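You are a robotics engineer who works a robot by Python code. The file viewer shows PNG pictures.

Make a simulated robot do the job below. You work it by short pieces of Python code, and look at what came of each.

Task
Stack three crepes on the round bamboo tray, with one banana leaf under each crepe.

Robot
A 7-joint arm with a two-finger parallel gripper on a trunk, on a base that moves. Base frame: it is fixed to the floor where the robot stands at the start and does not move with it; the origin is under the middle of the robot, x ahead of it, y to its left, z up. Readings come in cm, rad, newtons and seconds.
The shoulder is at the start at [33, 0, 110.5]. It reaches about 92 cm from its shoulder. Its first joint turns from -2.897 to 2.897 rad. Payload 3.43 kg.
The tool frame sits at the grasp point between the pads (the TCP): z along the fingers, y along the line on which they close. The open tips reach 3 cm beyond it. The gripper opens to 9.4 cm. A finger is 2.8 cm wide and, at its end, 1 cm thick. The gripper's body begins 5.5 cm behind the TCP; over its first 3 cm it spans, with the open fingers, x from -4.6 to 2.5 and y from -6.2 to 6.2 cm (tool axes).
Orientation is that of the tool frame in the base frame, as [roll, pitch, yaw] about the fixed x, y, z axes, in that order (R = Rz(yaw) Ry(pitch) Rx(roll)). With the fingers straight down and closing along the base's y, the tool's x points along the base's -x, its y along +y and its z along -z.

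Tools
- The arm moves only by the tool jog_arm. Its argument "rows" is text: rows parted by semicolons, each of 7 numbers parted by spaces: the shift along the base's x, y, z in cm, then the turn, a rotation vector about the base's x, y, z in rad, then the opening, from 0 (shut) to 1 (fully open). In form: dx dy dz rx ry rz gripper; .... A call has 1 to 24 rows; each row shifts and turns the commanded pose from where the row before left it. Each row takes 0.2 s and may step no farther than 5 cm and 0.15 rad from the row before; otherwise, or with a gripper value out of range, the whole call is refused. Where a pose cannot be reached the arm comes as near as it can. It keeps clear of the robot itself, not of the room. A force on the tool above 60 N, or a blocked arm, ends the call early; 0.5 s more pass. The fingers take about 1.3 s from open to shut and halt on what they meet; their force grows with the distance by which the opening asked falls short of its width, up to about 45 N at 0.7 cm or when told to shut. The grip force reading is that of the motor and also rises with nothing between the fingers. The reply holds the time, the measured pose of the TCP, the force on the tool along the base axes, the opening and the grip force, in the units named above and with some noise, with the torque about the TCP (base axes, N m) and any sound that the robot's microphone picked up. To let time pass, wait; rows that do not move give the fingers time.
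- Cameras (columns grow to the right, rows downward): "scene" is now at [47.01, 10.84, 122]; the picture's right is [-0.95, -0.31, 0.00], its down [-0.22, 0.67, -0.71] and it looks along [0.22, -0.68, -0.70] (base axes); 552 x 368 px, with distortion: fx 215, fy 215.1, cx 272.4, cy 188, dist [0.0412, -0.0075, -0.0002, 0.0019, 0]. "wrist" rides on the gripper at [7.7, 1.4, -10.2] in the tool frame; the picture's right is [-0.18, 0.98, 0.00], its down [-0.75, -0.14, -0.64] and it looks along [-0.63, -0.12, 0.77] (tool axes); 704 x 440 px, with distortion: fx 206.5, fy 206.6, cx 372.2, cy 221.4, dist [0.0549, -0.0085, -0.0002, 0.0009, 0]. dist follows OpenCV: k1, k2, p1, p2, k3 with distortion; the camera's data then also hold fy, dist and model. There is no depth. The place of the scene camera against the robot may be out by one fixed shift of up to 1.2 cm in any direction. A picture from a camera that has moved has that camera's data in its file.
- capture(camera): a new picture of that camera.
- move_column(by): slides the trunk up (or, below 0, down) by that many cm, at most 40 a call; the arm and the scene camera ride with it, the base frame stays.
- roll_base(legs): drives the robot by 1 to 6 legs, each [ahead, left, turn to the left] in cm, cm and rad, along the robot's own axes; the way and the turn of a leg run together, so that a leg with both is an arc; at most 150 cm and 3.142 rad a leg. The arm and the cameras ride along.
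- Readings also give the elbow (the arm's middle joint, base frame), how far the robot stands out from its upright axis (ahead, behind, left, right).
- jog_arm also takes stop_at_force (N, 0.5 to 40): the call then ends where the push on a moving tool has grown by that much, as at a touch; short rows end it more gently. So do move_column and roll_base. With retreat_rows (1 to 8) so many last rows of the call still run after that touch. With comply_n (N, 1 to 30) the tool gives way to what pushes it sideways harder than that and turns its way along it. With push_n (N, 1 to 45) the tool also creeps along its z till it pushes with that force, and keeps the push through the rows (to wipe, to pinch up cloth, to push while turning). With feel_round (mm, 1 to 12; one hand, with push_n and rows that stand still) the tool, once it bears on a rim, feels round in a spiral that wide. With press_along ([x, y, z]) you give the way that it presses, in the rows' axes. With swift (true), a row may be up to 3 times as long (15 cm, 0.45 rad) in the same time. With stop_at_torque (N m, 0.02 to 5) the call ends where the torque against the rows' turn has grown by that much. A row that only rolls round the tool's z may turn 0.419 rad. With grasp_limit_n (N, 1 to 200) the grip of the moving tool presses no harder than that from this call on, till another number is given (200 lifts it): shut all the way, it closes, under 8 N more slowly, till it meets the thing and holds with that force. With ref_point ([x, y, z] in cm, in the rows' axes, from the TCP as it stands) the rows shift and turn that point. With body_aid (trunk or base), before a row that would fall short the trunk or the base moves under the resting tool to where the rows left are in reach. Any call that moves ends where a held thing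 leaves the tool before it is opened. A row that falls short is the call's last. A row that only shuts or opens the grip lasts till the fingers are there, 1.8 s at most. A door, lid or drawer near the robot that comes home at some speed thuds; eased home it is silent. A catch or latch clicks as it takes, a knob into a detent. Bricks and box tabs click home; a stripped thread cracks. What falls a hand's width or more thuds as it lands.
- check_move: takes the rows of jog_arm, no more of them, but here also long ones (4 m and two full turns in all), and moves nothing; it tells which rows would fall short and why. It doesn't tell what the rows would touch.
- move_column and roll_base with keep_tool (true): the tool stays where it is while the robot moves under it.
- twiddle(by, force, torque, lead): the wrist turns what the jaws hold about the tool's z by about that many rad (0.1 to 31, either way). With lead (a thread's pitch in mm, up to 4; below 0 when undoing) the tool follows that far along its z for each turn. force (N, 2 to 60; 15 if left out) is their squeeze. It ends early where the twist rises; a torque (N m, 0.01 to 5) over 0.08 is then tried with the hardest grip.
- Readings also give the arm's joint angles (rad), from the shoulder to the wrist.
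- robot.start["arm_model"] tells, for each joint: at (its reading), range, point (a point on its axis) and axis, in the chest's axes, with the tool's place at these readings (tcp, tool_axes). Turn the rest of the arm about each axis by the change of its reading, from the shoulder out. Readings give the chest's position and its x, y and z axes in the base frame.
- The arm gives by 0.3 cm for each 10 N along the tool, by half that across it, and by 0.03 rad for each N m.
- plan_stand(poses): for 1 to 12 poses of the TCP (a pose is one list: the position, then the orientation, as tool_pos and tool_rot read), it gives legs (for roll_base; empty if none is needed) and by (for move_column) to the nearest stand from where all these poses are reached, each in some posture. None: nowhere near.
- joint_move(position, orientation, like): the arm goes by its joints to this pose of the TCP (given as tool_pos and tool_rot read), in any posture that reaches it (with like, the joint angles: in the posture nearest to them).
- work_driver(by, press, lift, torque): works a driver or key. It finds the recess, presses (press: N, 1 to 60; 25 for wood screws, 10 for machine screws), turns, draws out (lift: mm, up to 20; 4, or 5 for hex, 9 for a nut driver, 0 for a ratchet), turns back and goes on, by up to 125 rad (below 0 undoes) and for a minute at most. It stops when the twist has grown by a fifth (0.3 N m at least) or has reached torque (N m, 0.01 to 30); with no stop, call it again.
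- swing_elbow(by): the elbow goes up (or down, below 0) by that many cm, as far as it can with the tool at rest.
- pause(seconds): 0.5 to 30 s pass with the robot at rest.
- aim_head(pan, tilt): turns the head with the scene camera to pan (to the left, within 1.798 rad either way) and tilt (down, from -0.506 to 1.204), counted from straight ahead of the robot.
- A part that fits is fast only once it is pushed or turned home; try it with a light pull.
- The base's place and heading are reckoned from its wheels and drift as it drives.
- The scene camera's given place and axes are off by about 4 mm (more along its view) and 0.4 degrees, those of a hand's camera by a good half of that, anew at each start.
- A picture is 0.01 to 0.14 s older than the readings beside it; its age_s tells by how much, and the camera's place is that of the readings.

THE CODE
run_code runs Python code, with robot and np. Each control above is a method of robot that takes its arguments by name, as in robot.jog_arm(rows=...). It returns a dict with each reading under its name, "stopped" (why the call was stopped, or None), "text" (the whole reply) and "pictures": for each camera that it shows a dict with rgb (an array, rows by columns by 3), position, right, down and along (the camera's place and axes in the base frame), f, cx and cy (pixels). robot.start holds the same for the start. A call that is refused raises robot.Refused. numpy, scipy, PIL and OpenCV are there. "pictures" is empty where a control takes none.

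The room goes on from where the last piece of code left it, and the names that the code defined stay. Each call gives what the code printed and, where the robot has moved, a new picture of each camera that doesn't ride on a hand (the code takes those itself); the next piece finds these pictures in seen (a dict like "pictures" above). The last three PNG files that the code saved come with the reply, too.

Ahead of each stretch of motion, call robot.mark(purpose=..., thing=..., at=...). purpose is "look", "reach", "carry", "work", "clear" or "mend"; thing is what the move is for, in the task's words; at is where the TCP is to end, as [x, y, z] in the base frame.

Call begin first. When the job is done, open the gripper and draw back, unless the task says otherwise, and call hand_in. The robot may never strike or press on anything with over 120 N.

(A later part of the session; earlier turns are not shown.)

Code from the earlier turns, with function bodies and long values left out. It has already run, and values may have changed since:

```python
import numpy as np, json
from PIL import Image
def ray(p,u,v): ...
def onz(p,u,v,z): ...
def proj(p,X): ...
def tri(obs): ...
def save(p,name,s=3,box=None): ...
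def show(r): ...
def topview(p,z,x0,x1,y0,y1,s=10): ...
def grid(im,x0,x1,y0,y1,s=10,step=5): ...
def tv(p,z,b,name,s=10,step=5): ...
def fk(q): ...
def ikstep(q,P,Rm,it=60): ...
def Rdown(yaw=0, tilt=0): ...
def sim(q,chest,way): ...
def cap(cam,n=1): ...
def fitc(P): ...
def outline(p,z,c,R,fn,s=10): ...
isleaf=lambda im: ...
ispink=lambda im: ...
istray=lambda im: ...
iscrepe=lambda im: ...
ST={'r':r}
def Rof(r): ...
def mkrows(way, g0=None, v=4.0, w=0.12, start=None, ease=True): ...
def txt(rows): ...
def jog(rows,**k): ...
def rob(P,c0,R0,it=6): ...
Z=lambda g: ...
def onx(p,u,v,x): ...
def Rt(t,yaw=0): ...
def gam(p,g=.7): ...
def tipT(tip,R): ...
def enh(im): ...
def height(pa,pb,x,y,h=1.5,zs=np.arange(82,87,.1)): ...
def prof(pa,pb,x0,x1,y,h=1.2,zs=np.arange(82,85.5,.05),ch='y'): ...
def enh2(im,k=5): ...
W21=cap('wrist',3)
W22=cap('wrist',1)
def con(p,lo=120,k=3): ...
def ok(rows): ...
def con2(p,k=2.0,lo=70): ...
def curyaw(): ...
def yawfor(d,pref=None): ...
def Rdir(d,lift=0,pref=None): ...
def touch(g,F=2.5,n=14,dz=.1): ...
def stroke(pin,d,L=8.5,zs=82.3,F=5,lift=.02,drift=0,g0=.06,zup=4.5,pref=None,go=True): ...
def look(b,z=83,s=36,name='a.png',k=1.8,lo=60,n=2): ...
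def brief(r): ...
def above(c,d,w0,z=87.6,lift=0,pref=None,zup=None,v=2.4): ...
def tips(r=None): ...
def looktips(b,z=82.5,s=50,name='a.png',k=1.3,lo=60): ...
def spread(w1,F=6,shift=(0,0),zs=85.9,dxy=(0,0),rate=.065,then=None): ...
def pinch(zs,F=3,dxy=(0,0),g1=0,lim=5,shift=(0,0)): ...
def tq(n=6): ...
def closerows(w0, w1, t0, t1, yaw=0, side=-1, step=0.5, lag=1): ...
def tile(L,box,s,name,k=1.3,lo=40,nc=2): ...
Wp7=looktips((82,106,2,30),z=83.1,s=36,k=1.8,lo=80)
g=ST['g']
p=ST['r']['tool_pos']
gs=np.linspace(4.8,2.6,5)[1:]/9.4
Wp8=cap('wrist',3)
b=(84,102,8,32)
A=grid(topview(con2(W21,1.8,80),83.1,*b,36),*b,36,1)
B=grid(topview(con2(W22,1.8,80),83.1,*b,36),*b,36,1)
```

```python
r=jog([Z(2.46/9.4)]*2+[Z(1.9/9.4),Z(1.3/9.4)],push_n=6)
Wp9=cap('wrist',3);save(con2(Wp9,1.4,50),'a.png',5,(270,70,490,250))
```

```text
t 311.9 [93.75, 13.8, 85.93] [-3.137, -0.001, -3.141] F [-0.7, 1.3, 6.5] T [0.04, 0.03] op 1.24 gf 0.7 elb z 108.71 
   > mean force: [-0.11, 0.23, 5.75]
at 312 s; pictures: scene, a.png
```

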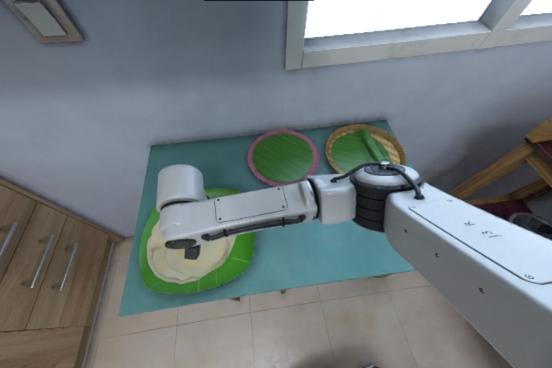

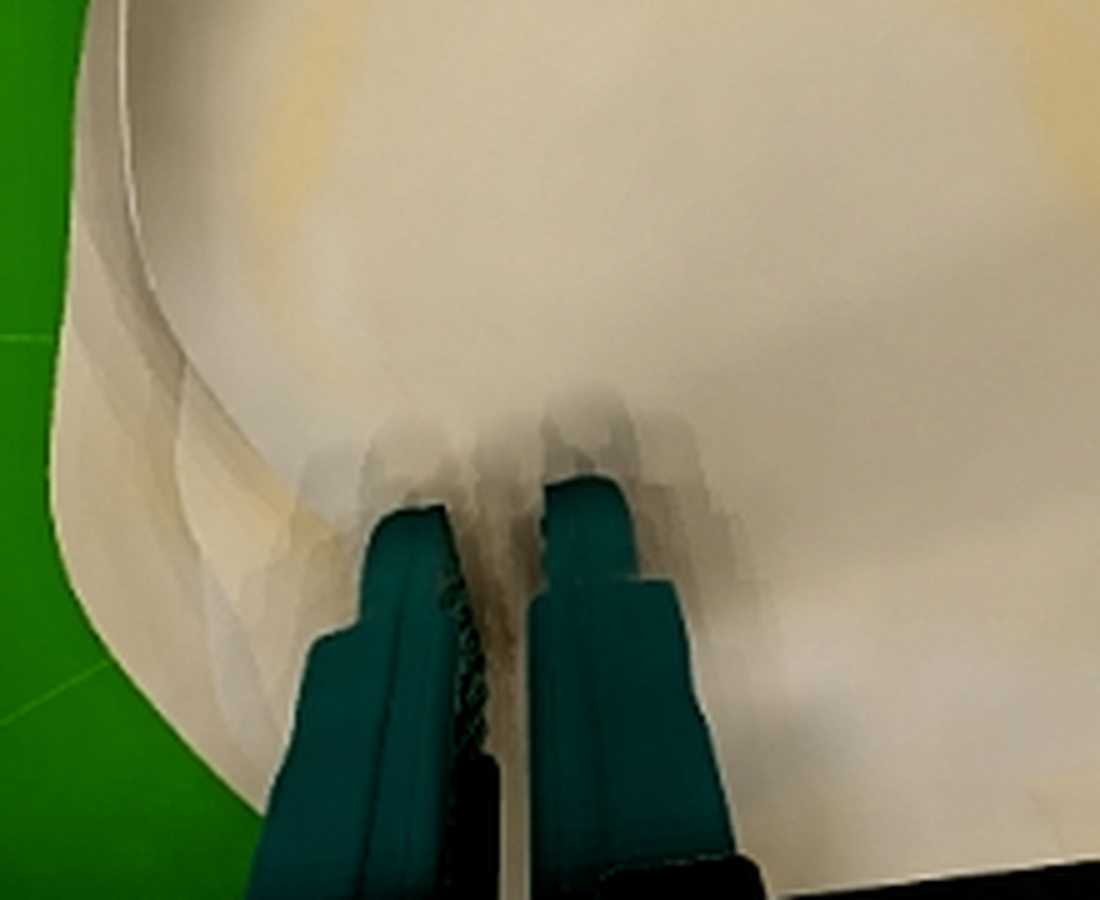

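```python
robot.mark(purpose='mend',thing='top crepe on the green plate',at=[93.8,11.3,86.2])
rows=closerows(1.24,4.2,0,0,side=1,step=.5)[:-1]
r1=closerows(4.2,6.2,0,-.06,side=1,step=.5)
rows=[Z(1.24/9.4)]+closerows(1.24,4.2,0,0,side=1,step=.5,lag=0)+closerows(4.2,6.2,0,-.06,side=1,step=.5,lag=0)
mv=[x[:6] for x in rows[1:]];gs=[x[6] for x in rows[1:]]
rows=[np.r_[m,g_] for m,g_ in zip([np.r_[0,0,0,0,0,.0002]]+mv,gs+[gs[-1]])]
r=jog(rows,push_n=7)
Wp10=looktips((84,102,2,30),z=83.1,s=36,k=1.8,lo=80);save(con2(Wp10,1.4,50),'b.png',3,(200,20,600,300))
```

```text
t 315.0 [93.74, 11.66, 86.14] [-3.086, 0.004, 3.138] F [0.2, 1.8, 8.6] T [0.4, 0.02] op 6.27 gf 1.1 elb z 109.11
at 315 s; pictures: scene, a.png, b.png
```

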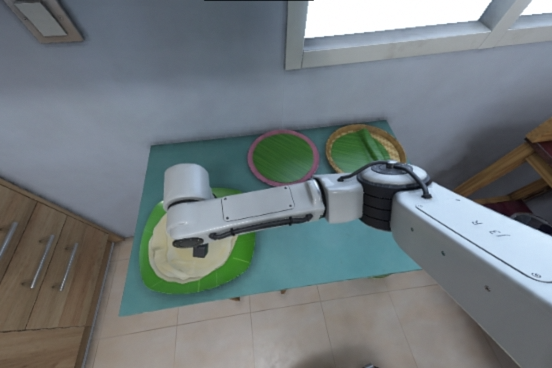

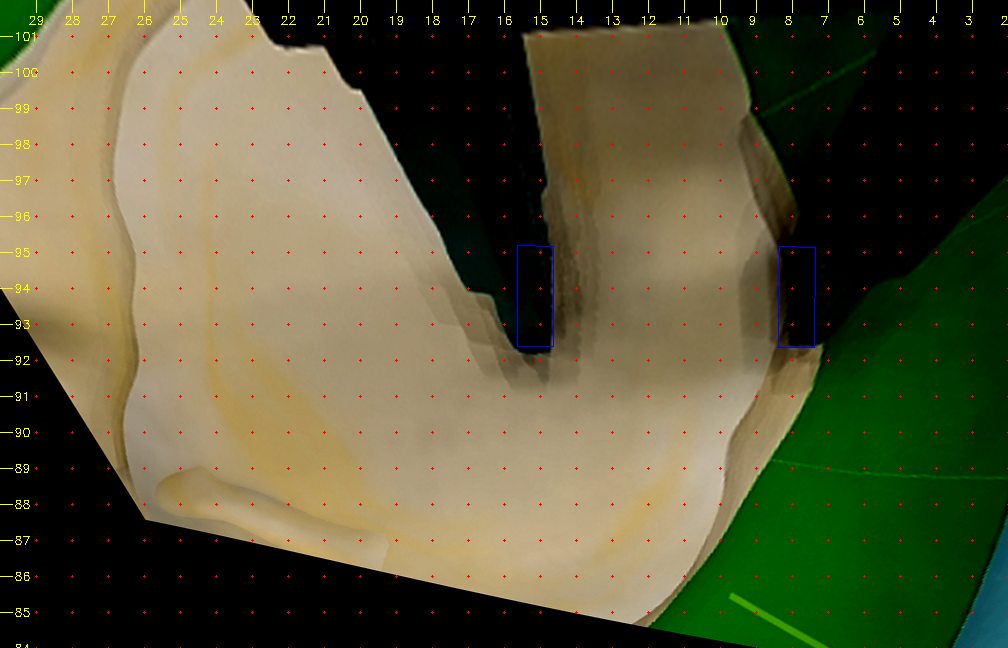

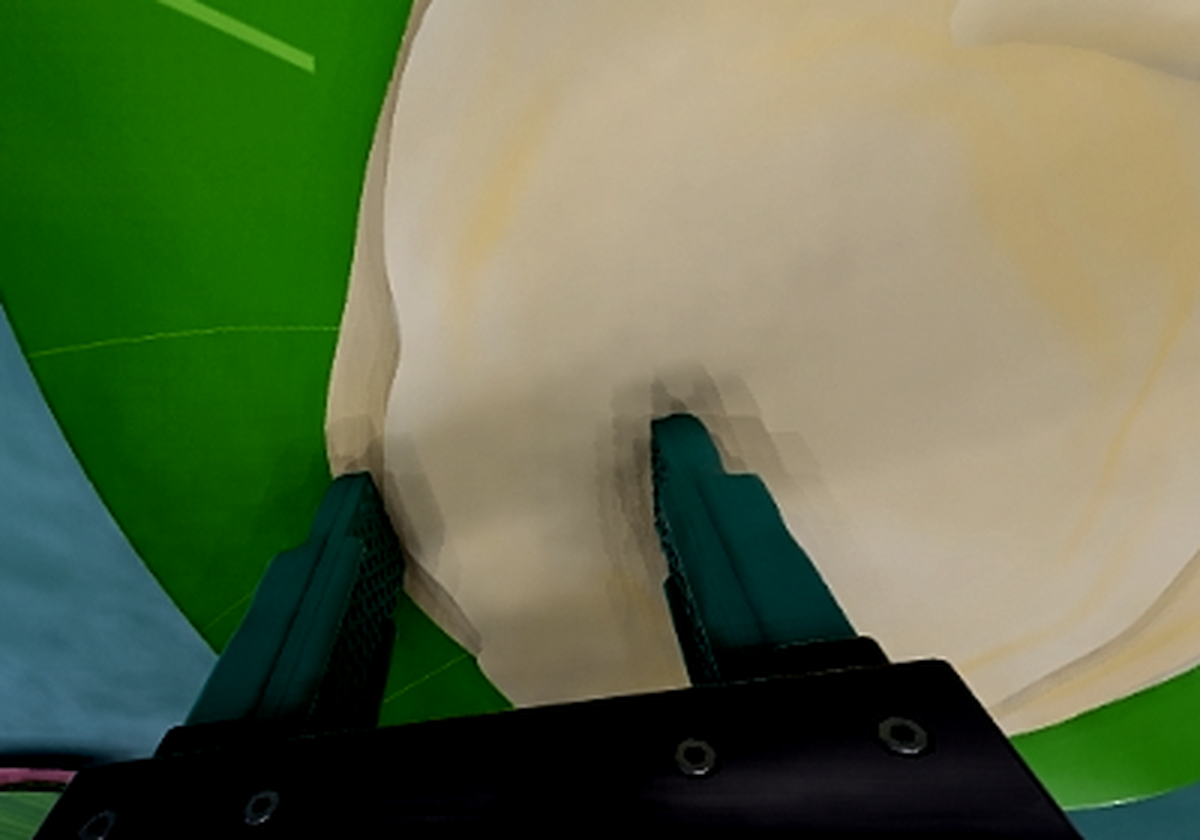

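```python
def fpose(pt,R,w,side=1,off=0.0):
    # TCP that puts the inner tip edge of finger `side` at pt
    return np.array(pt,float)-R@np.array([0,side*(w/2+off),3])
def fpt(r=None,side=1,off=0.0):
    r=r or ST['r'];return (np.array(r['tool_pos'])+Rof(r)@np.array([0,side*(r['opening']/2+off),3])).round(2)
robot.mark(purpose='work',thing='slide the top crepe to the plate rim',at=[93.8,0,88])
w=7.5;g=w/9.4;R=Rt(-.24);p=ST['r']['tool_pos']
rows=mkrows([((p[0],p[1],p[2]+1.3),None,None),(fpose((93.8,11.4,84.4),R,w),R,g),(fpose((93.8,10.9,83.6),R,w),R,g)],v=1.8)
if ok(rows): jog(rows)
Wq0=cap('wrist',3)
touch(g,F=1.5);print(fpt())
rows=[Z(g)]*2+[np.r_[0,-.25,0.01,0,0,0,g]]*12
r=jog(rows,push_n=1.5);print(fpt())
Wq1=cap('wrist',3)
b=(84,102,-2,28)
A=grid(topview(con2(Wq0,1.8,80),83.1,*b,34),*b,34,1);B=grid(topview(con2(Wq1,1.8,80),83.1,*b,34),*b,34,1)
Image.fromarray(np.vstack([A,B])).save('a.png');save(con2(Wq1,1.4,50),'b.png',2.6,(240,20,704,300))
```

```text
t 316.5 [93.81, 7.81, 87.28] [-2.885, -0.003, -3.138] F [-0.2, -0.1, 1.0] T [0.01, -0.02] op 7.46 gf 0.0 elb z 112.09 
t 317.4 [93.85, 7.84, 87.23] [-2.887, -0.004, -3.138] F [-0.2, -1.1, 2.0] T [0.03, 0.03] op 7.45 gf 0.1 elb z 111.66 STOP stopped in row 2: the force on the tool changed by
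[93.82 10.69 83.39]
t 320.7 [93.71, 4.8, 87.09] [-2.887, -0.004, -3.138] F [0.1, 0.6, 0.6] T [0.04, -0.01] op 7.46 gf 0.2 elb z 111.62 
[93.68  7.65 83.25]
at 321 s; pictures: scene, a.png, b.png
```

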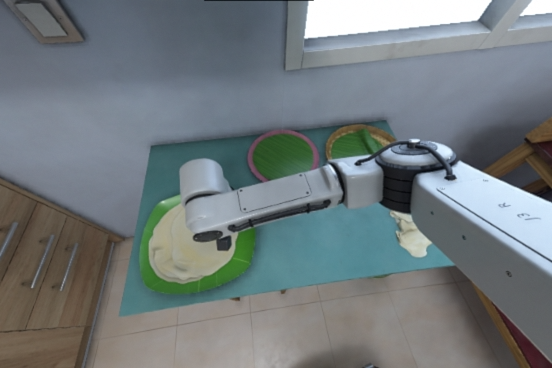

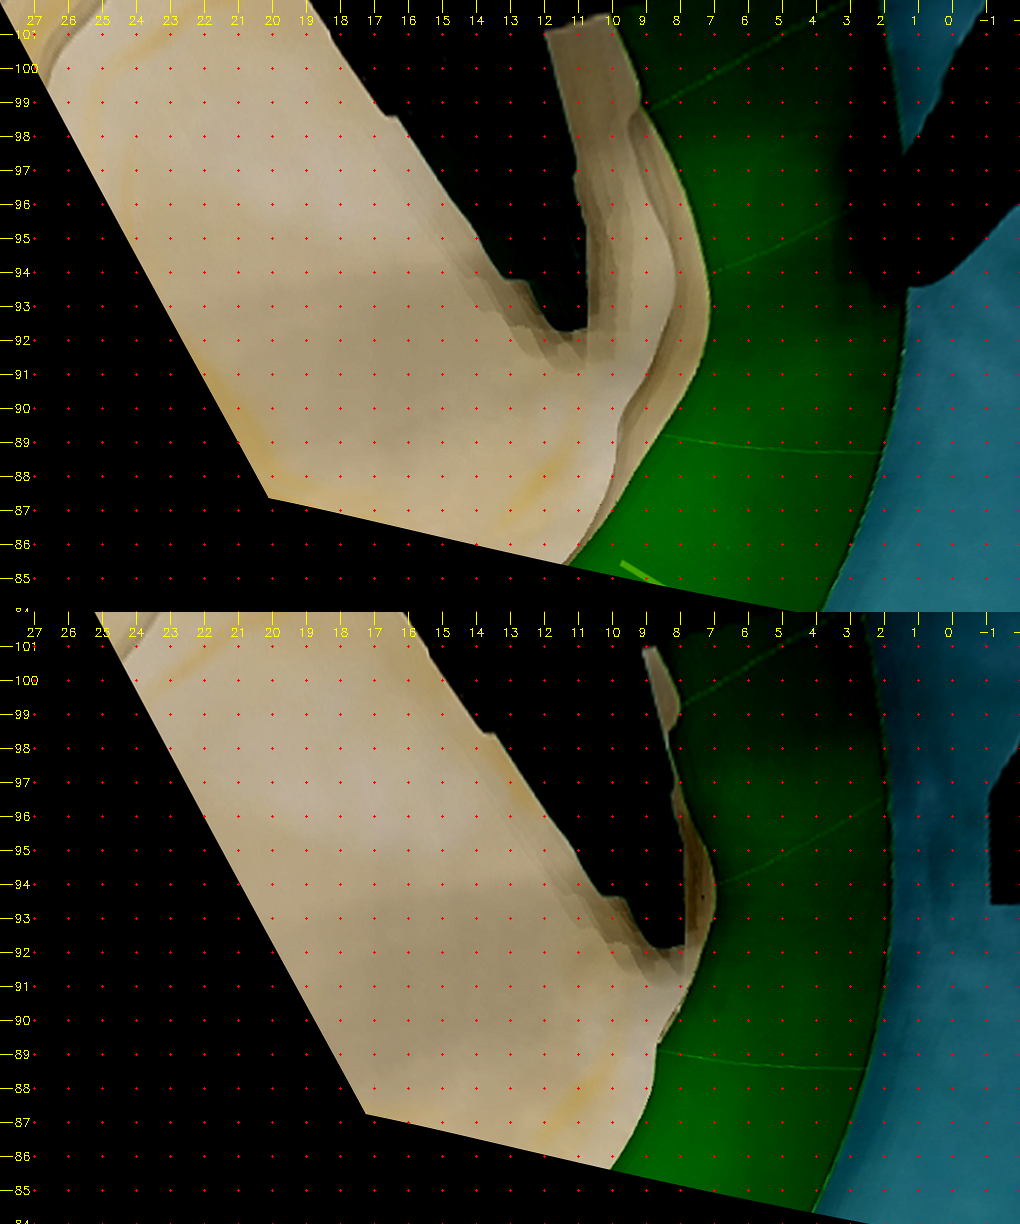

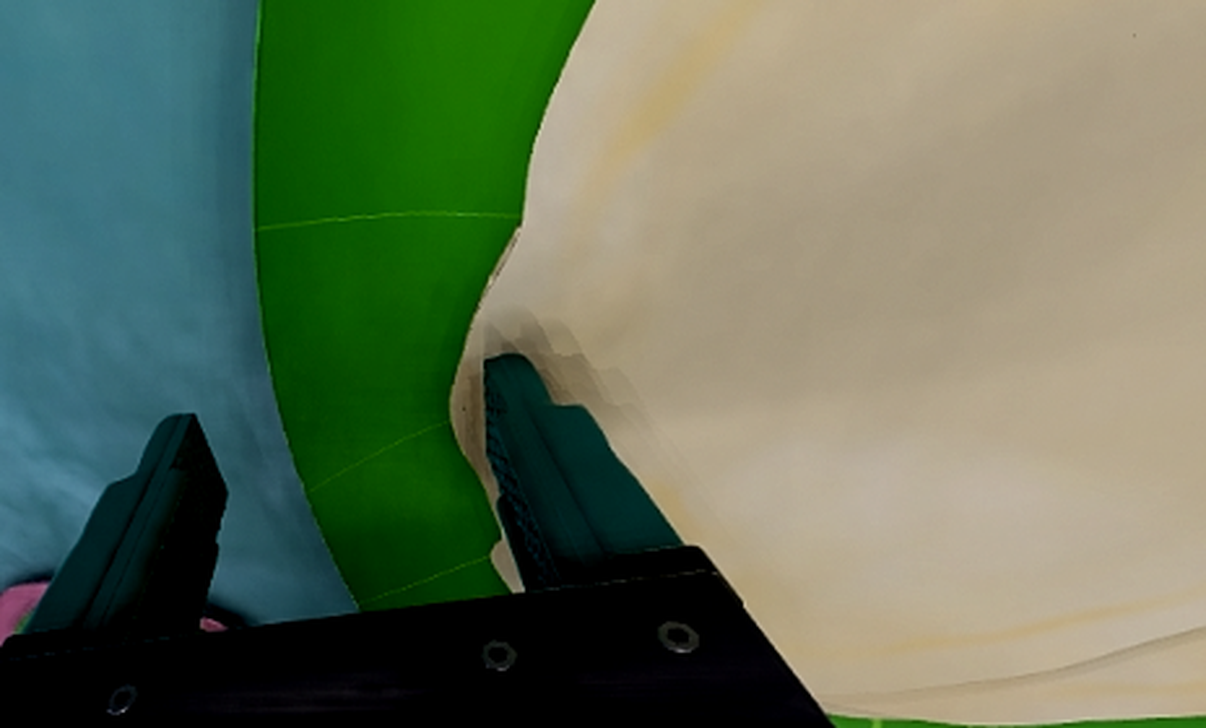

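```python
g=ST['g']
rows=[Z(g)]*3+[np.r_[0,-.3,0.07,0,0,0,g]]*11
r=jog(rows,push_n=3);print(fpt())
Wq2=cap('wrist',3)
A=grid(topview(con2(Wq2,1.8,80),83.6,*b,34),*b,34,1)
Image.fromarray(A).save('a.png');save(con2(Wq2,1.4,50),'b.png',2.6,(240,20,704,300))
S=cap('scene',3);save(con2(S,1.5,50),'c.png',7,(135,180,275,300))
```

```text
t 324.0 [93.85, 1.5, 87.48] [-2.893, -0.001, -3.137] F [0.1, 2.6, 2.9] T [0.18, -0.06] op 7.47 gf 0.5 elb z 111.66 
[93.83  4.38 83.65]
at 324 s; pictures: scene, a.png, b.png, c.png
```

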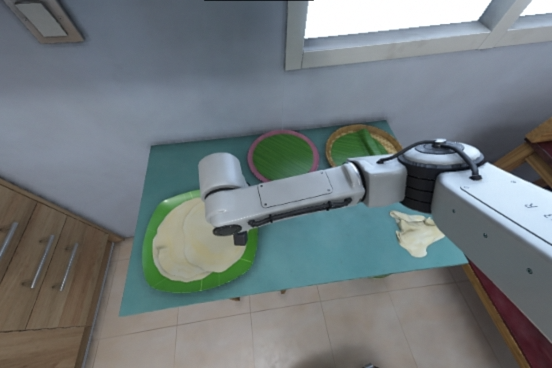

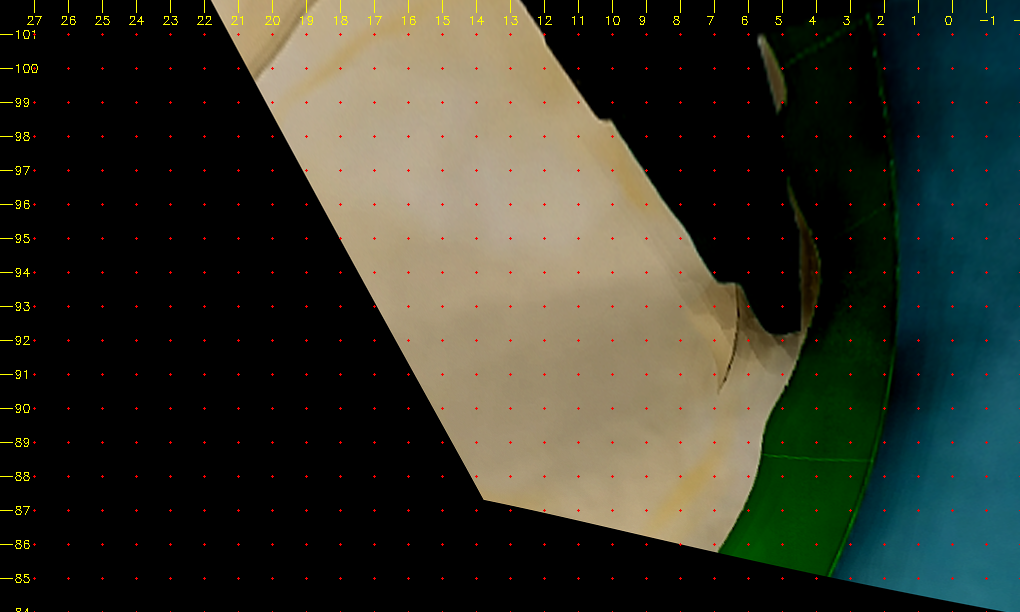

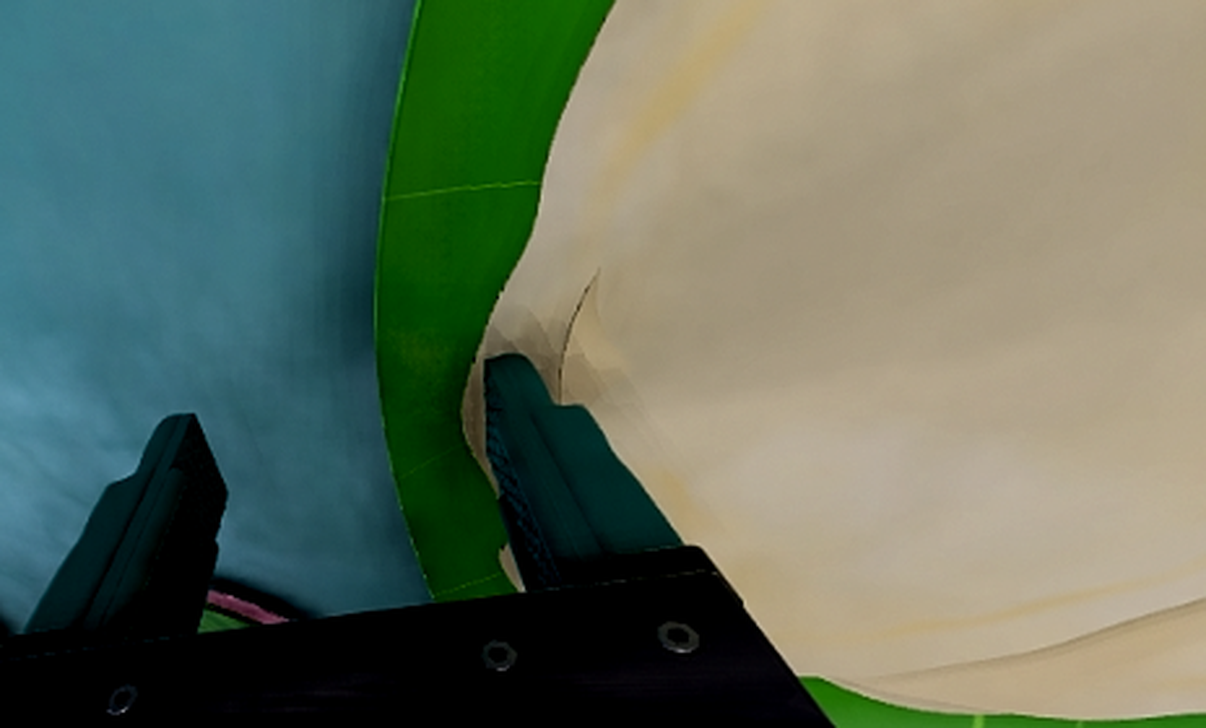

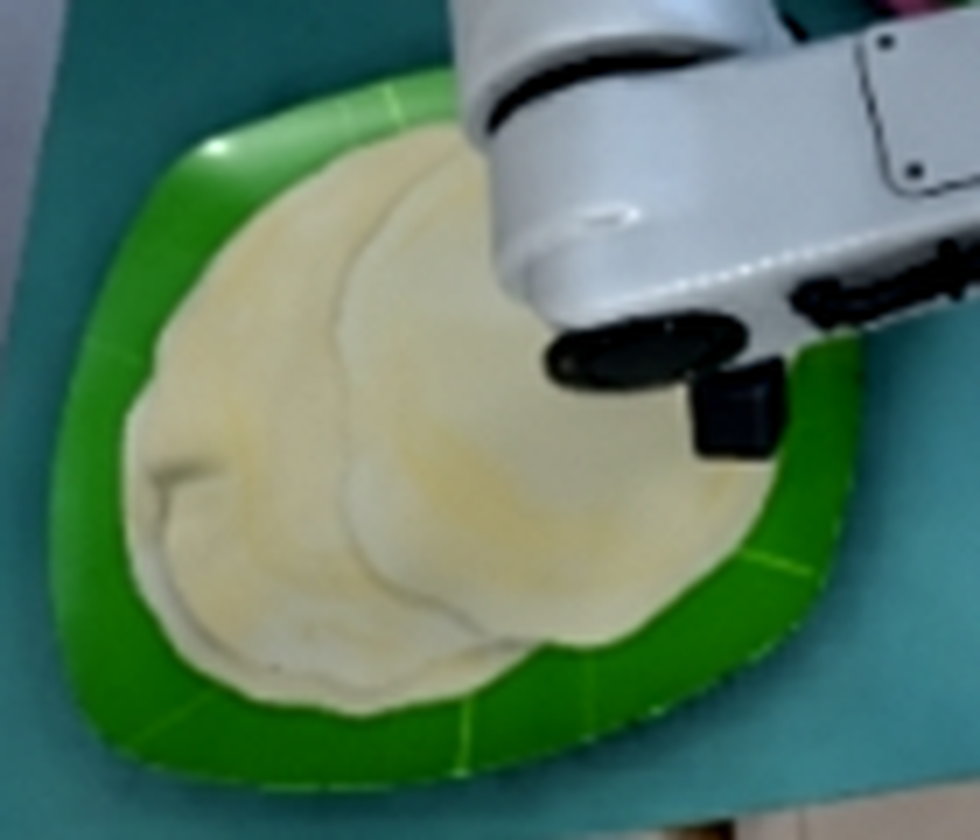

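```python
g=ST['g']
rows=[np.r_[0,-.28,0.06,0,0,0,g]]*6
r=jog(rows,push_n=2.2);print(fpt())
p=np.array(r['tool_pos'])
jog(mkrows([(p+[0,.2,.7],None,None),(p+[0,2.2,.5],None,None),(p+[0,2.6,-.2],None,None)],v=1.2))
touch(g,F=1.5);print(fpt())
Wq3=cap('wrist',3)
rows=[Z(g)]*2+[np.r_[0,-.28,0.06,0,0,0,g]]*10
r=jog(rows,push_n=2.2);print(fpt())
Wq4=cap('wrist',3)
b=(84,102,-6,20)
A=grid(topview(con2(Wq3,1.5,50),84.1,*b,34),*b,34,1);B=grid(topview(con2(Wq4,1.5,50),84.1,*b,34),*b,34,1)
Image.fromarray(np.vstack([A,B])).save('a.png');save(con2(Wq4,1.4,50),'b.png',2.6,(240,20,704,300))
```

```text
t 325.9 [93.76, -0.17, 88.15] [-2.891, -0.003, -3.139] F [-0.3, 0.6, 1.1] T [0.0, 0.03] op 7.47 gf 0.5 elb z 111.92 
[93.74  2.7  84.32]
t 327.4 [93.84, 2.37, 87.8] [-2.885, -0.002, -3.136] F [0.1, -0.3, -0.9] T [-0.03, -0.01] op 7.46 gf 0.2 elb z 112.99 
t 329.6 [93.87, 2.44, 87.2] [-2.887, -0.002, -3.136] F [-0.4, 0.3, 1.5] T [0.08, 0.03] op 7.46 gf 0.1 elb z 112.49 STOP stopped in row 9: the force on the tool changed by
[93.85  5.29 83.36]
t 332.4 [93.68, -0.46, 87.81] [-2.89, -0.002, -3.139] F [-0.6, 1.1, 2.6] T [0.13, 0.04] op 7.46 gf 0.0 elb z 112.88 
[93.66  2.41 83.98]
at 333 s; pictures: scene, a.png, b.png
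```

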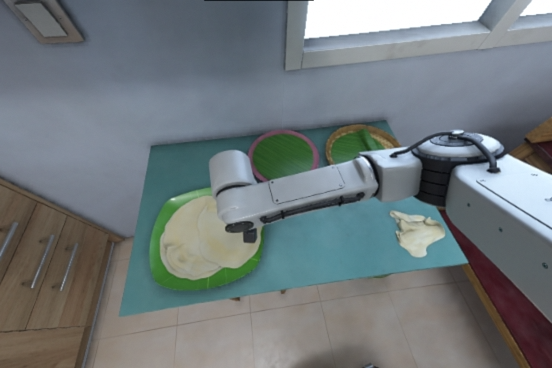

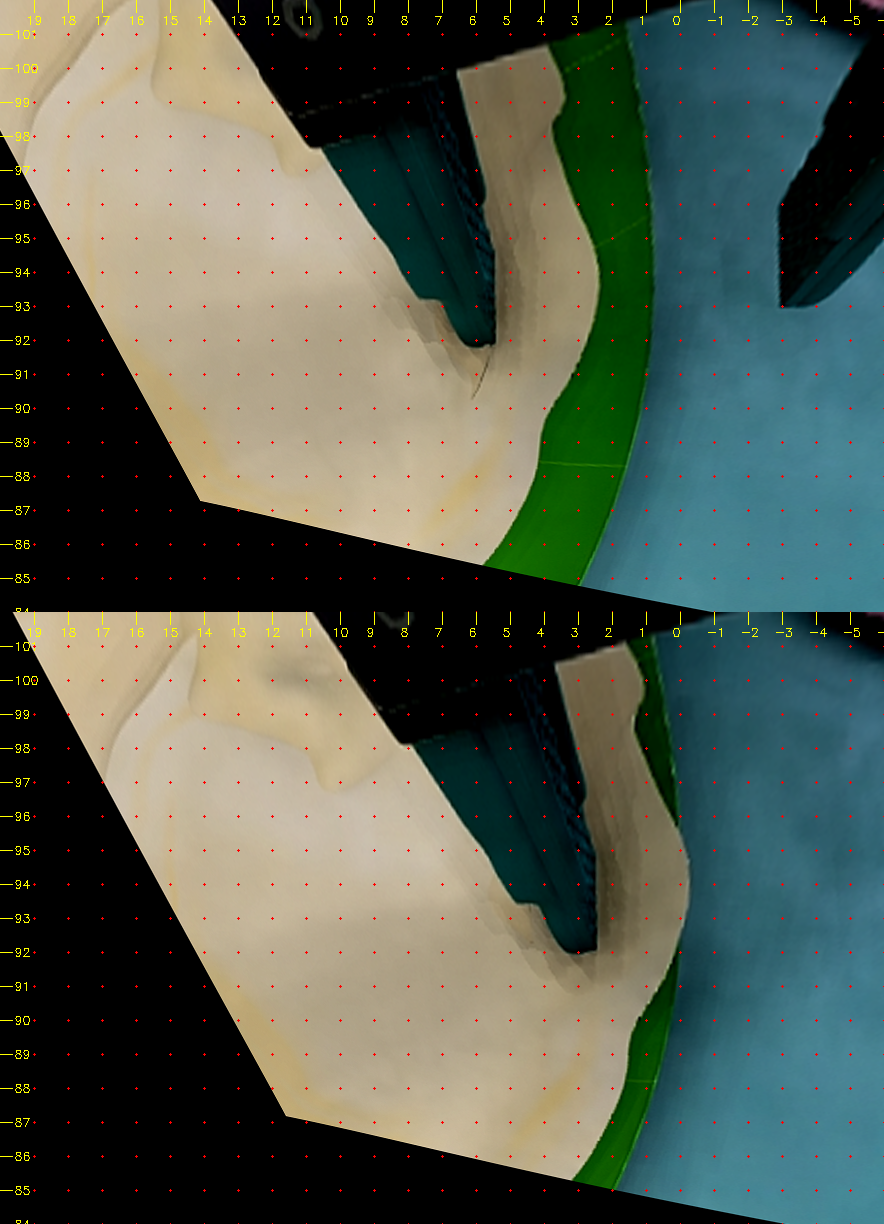

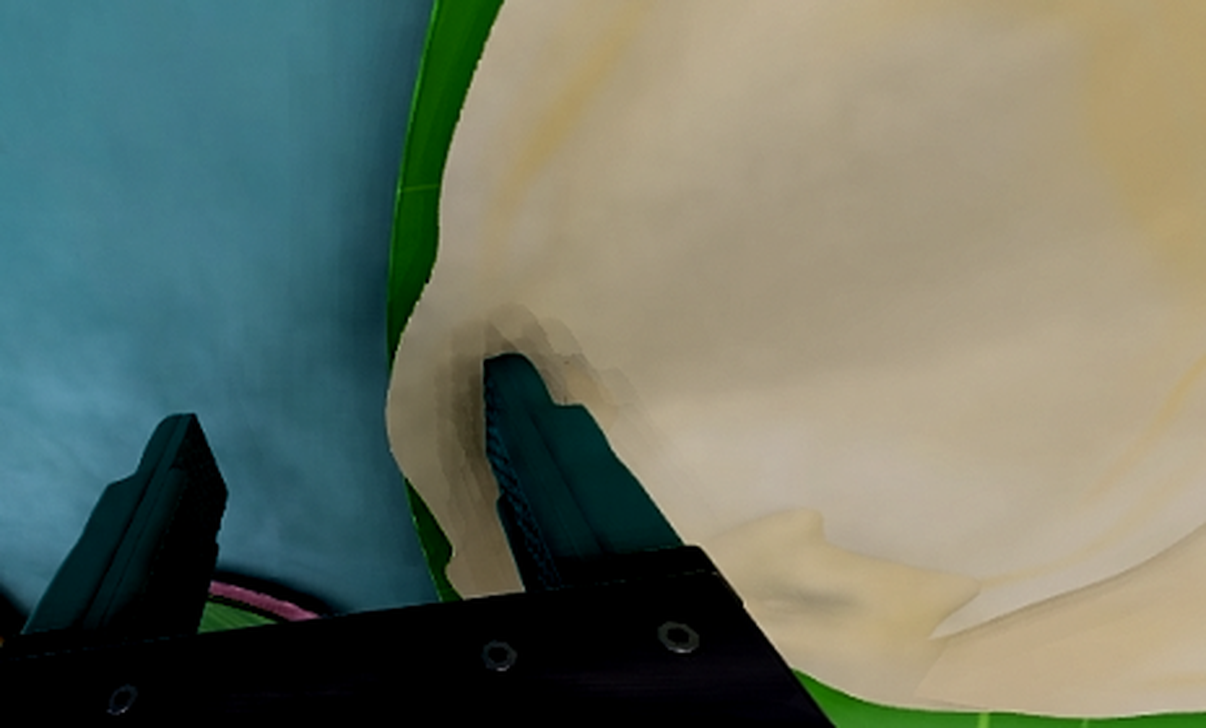

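```python
g=ST['g']
rows=[np.r_[0,-.22,0.10,0,0,0,g]]*9
r=jog(rows,push_n=1.6);print(fpt())
Wq5=cap('wrist',3)
b=(84,102,-8,18)
A=grid(topview(con2(Wq5,1.5,50),84.3,*b,40),*b,40,1)
Image.fromarray(A).save('a.png');save(con2(Wq5,1.4,50),'b.png',2.6,(240,20,704,300))
```

```text
t 335.1 [93.88, -2.56, 88.59] [-2.89, -0.002, -3.139] F [-0.3, 1.4, 1.5] T [0.08, -0.02] op 7.47 gf 0.1 elb z 113.3 
[93.86  0.31 84.75]
at 335 s; pictures: scene, a.png, b.png
```

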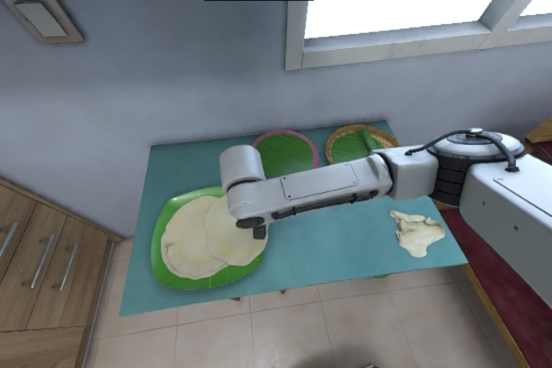

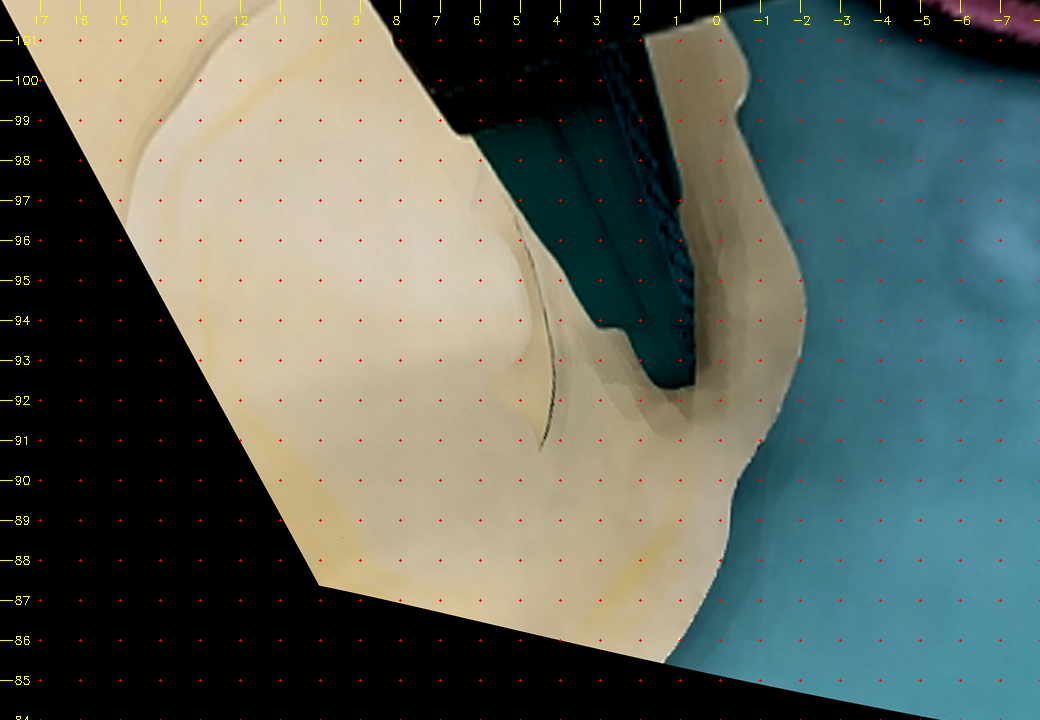

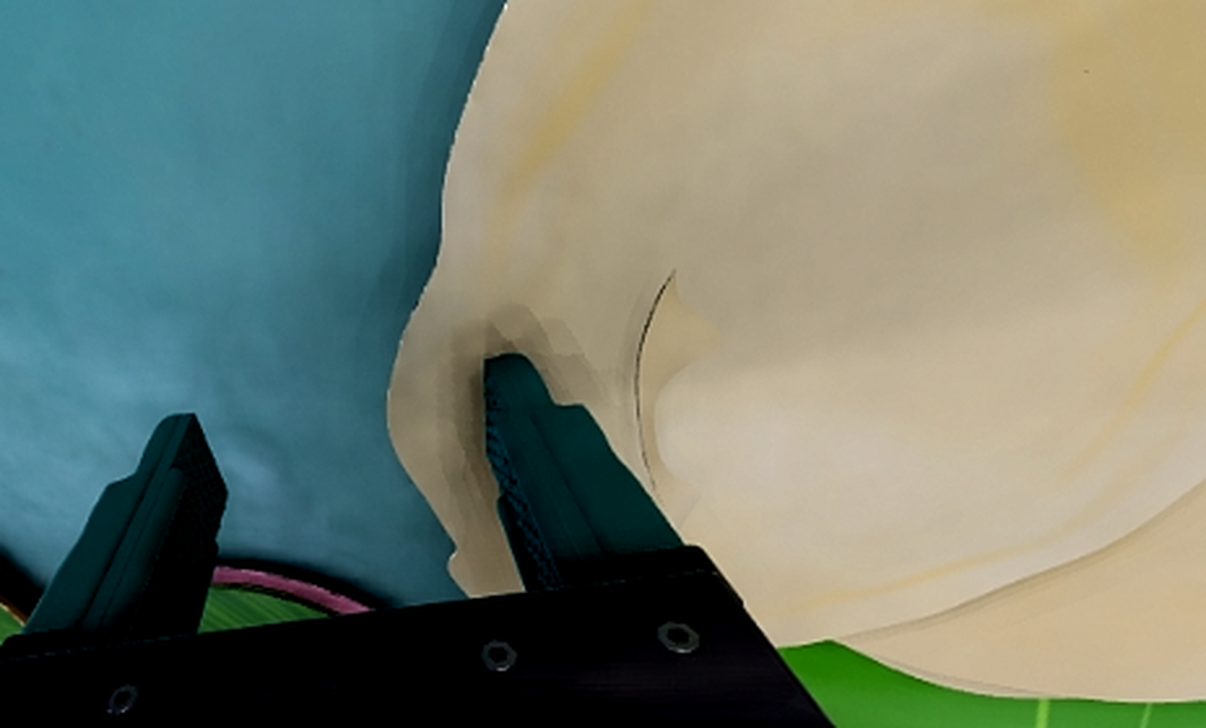

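```python
g=ST['g']
jog([np.r_[0,-.22,0.06,0,0,0,g]]*2,push_n=1.6)
robot.mark(purpose='reach',thing='edge of the top crepe',at=[94,-2,86.6])
p=np.array(ST['r']['tool_pos']);X=94.1
way=[(p+[0,0,.9],None,None)]
for (y,z),t,w in [((-5.6,84.7),.25,6.3),((-3.2,83.5),.65,4.8),((-.8,83.4),.9,3.6)]:
    R=Rt(t);way.append((fpose((X,y,z),R,w,-1),R,w/9.4))
rows=mkrows(way,v=2,w=.11)
if ok(rows): r=jog(rows);print(fpt(side=-1),fpt(side=1),r['joint angles'],r['elbow'])
Wq6=cap('wrist',3);save(con2(Wq6,1.3,40),'a.png',4,(230,60,530,280))
S=cap('scene',3);save(con2(S,1.5,50),'b.png',7,(145,175,315,300))
```

```text
t 335.9 [93.75, -2.85, 88.74] [-2.89, -0.002, -3.139] F [0.2, 1.4, 1.2] T [0.09, -0.02] op 7.47 gf 0.6 elb z 113.33 
t 339.0 [94.03, -2.2, 86.64] [2.244, -0.001, 3.135] F [0.7, 0.9, 0.4] T [0.03, -0.01] op 3.57 gf 0.1 elb z 104.62 
[94.03 -0.97 83.37] [94.05  1.26 86.17] [1.204, 0.787, -1.869, 1.93, 1.424, -0.997, 0.641] [66.08, -37.88, 104.62]
at 339 s; pictures: scene, a.png, b.png
```

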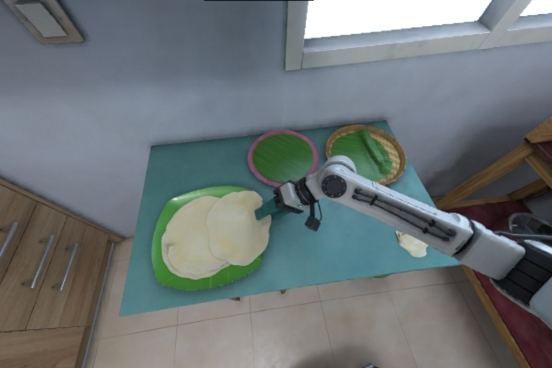

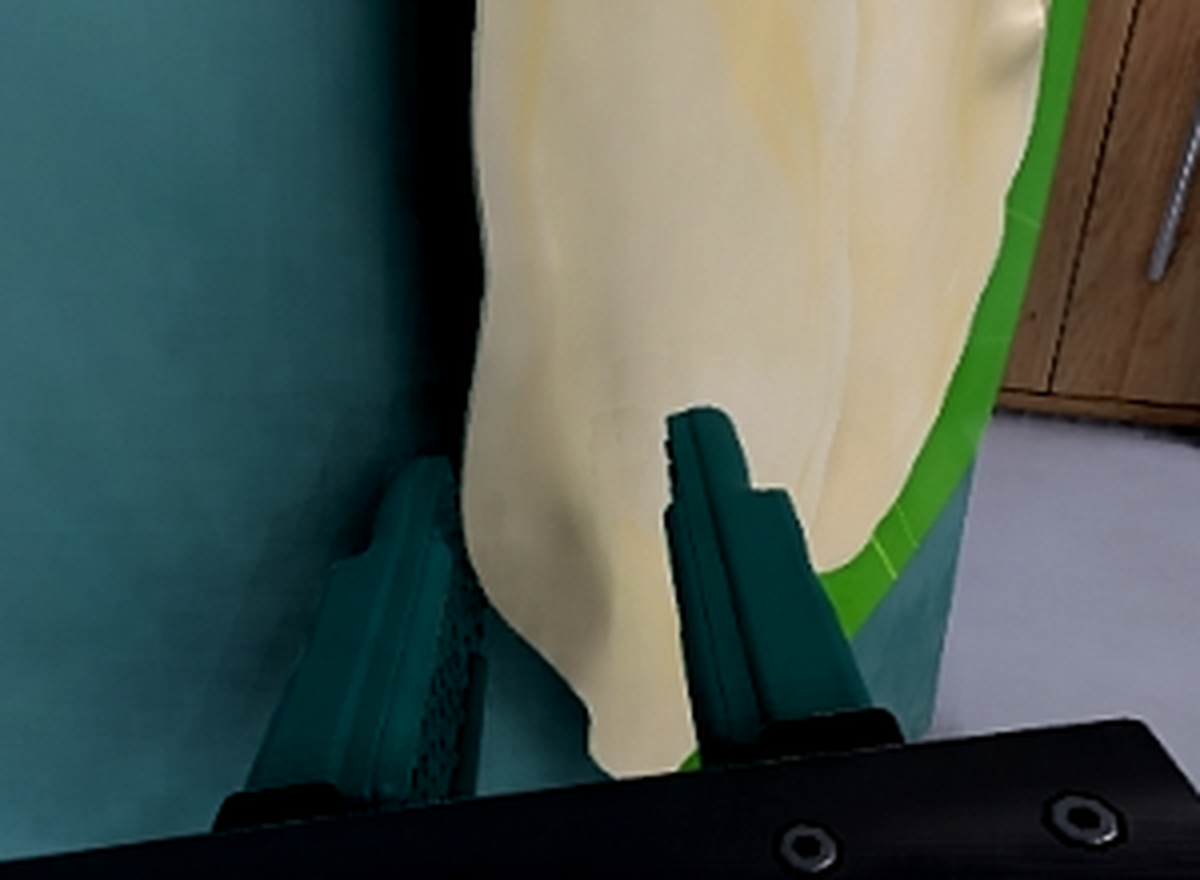

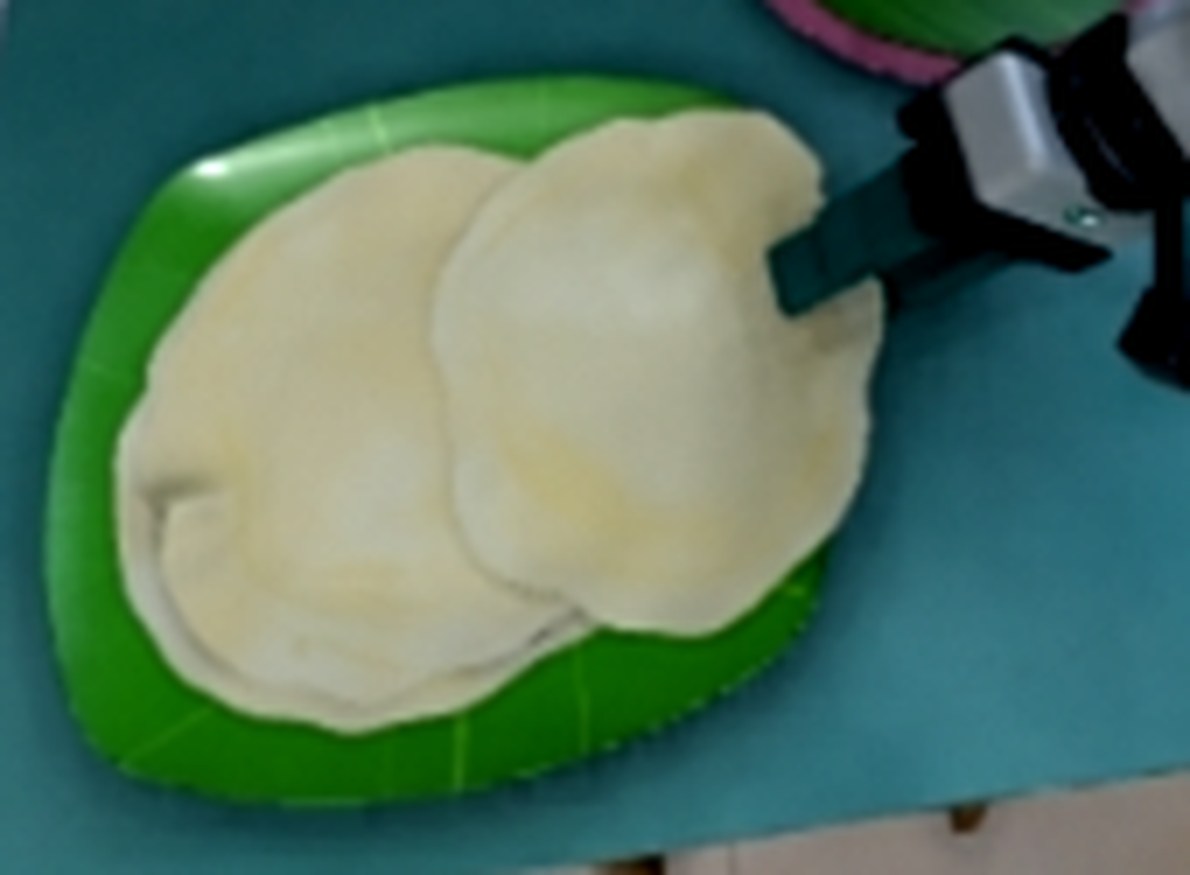

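```python
robot.mark(purpose='reach',thing='edge of the top crepe',at=[94.1,-2.8,86.6])
R=Rt(.9);way=[]
for (y,z),w in [((-.6,84.1),2.8),((-.55,84.5),1.8),((-.55,84.6),1.0)]:
    way.append((fpose((X,y,z),R,w,-1),R,w/9.4))
rows=mkrows(way,v=.45,ease=False)
print(len(rows),[round(x[6]*9.4,2) for x in rows])
if ok(rows):
    jog(rows);r=jog([Z(0)],grasp_limit_n=5);print(fpt(side=-1))
Wq7=cap('wrist',3);save(con2(Wq7,1.3,40),'a.png',4,(230,60,530,280))
```

```text
3 [np.float64(3.05), np.float64(1.85), np.float64(1.0)]
t 340.0 [94.09, -2.53, 86.68] [2.244, -0.002, -3.132] F [0.5, 0.0, 0.1] T [0.0, -0.01] op 1.02 gf 0.0 elb z 104.92 
t 342.0 [94.2, -2.57, 86.81] [2.242, -0.002, -3.13] F [0.0, 0.1, -0.3] T [0.01, 0.0] op 0.19 gf 3.8 elb z 104.92 
   > mean force: [-0.06, 0.21, 0.26]
[94.17 -0.28 84.87]
at 342 s; pictures: scene, a.png
```

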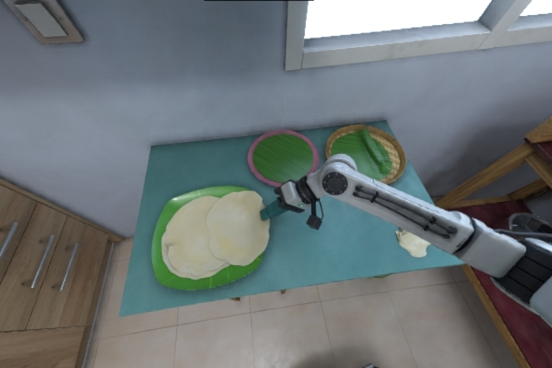

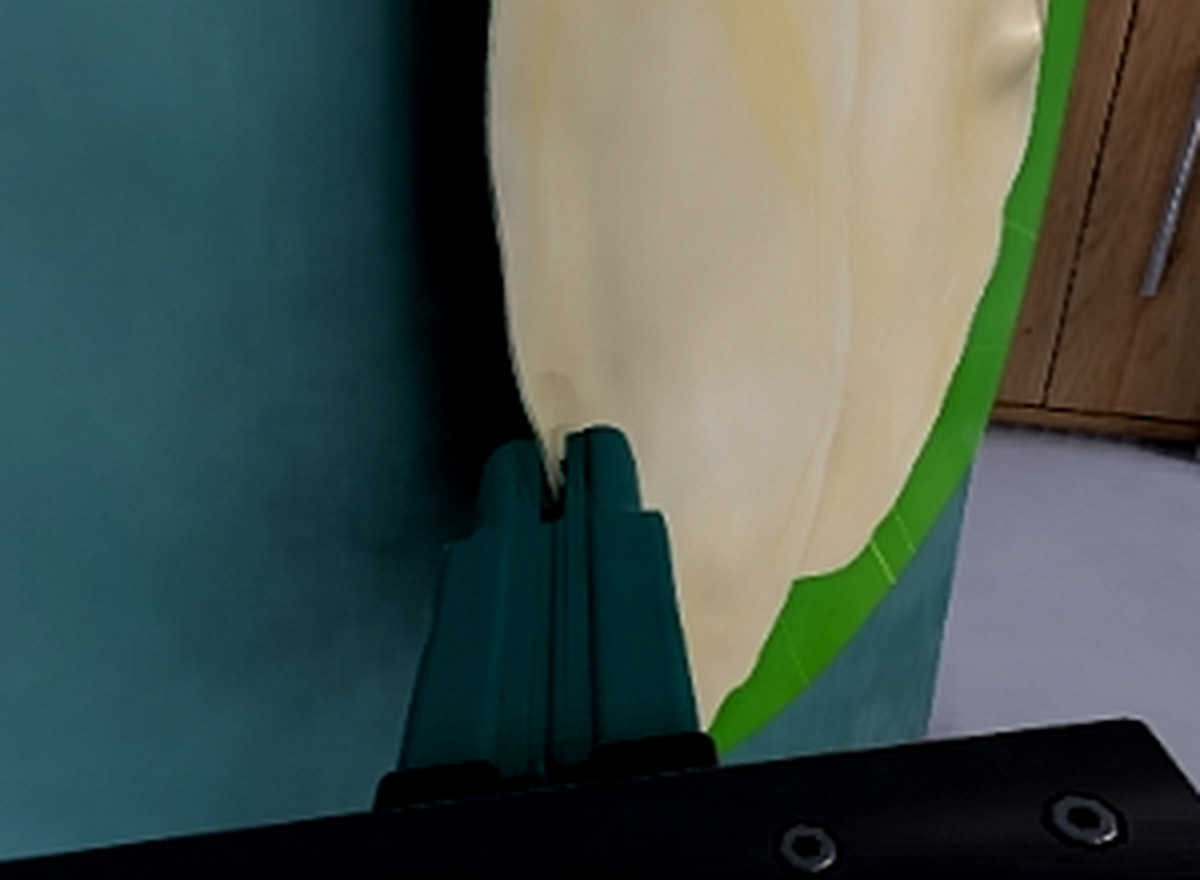

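```python
def tw(L,g=0): return [(tipT(p,Rt(t,y)),Rt(t,y),g) for p,t,y in L]
PATH=[((92.8,-5,86),.9,-.15),((89.9,-12,85.9),.9,-.2),((90.2,-19,85.9),.8,.15),((94.3,-26.5,86.3),.6,.55),((100,-31.8,86.5),.45,.75),((106.5,-37.6,86.3),.35,.72),((112.6,-43.3,85.3),.25,.7)]
allrows=mkrows(tw(PATH),v=3.5);print(len(allrows),robot.check_move(rows=txt(allrows))['text'])
robot.mark(purpose='carry',thing='crepe to the tray',at=[112.6,-43.3,88])
rows=mkrows(tw(PATH[:2]),v=1.5)
if ok(rows): jog(rows)
Wq8=cap('wrist',3);save(con2(Wq8,1.3,40),'a.png',2,(104,0,704,330))
S=cap('scene',3);save(con2(S,1.5,50),'b.png',6,(165,165,355,300))
```

```text
20 would fall short: row 19, 20 (row 19: the arm is stretched; short by 2.5 cm and 0.035 rad; the last pose is in reach with the trunk moved by -15.0 cm; with body_aid the robot looks for a place from which the rows are in reach)
t 344.4 [89.43, -14.24, 87.71] [2.239, 0.003, 2.944] F [0.1, 0.2, -0.1] T [-0.01, 0.01] op 0.19 gf 3.3 elb z 107.04
at 345 s; pictures: scene, a.png, b.png
```

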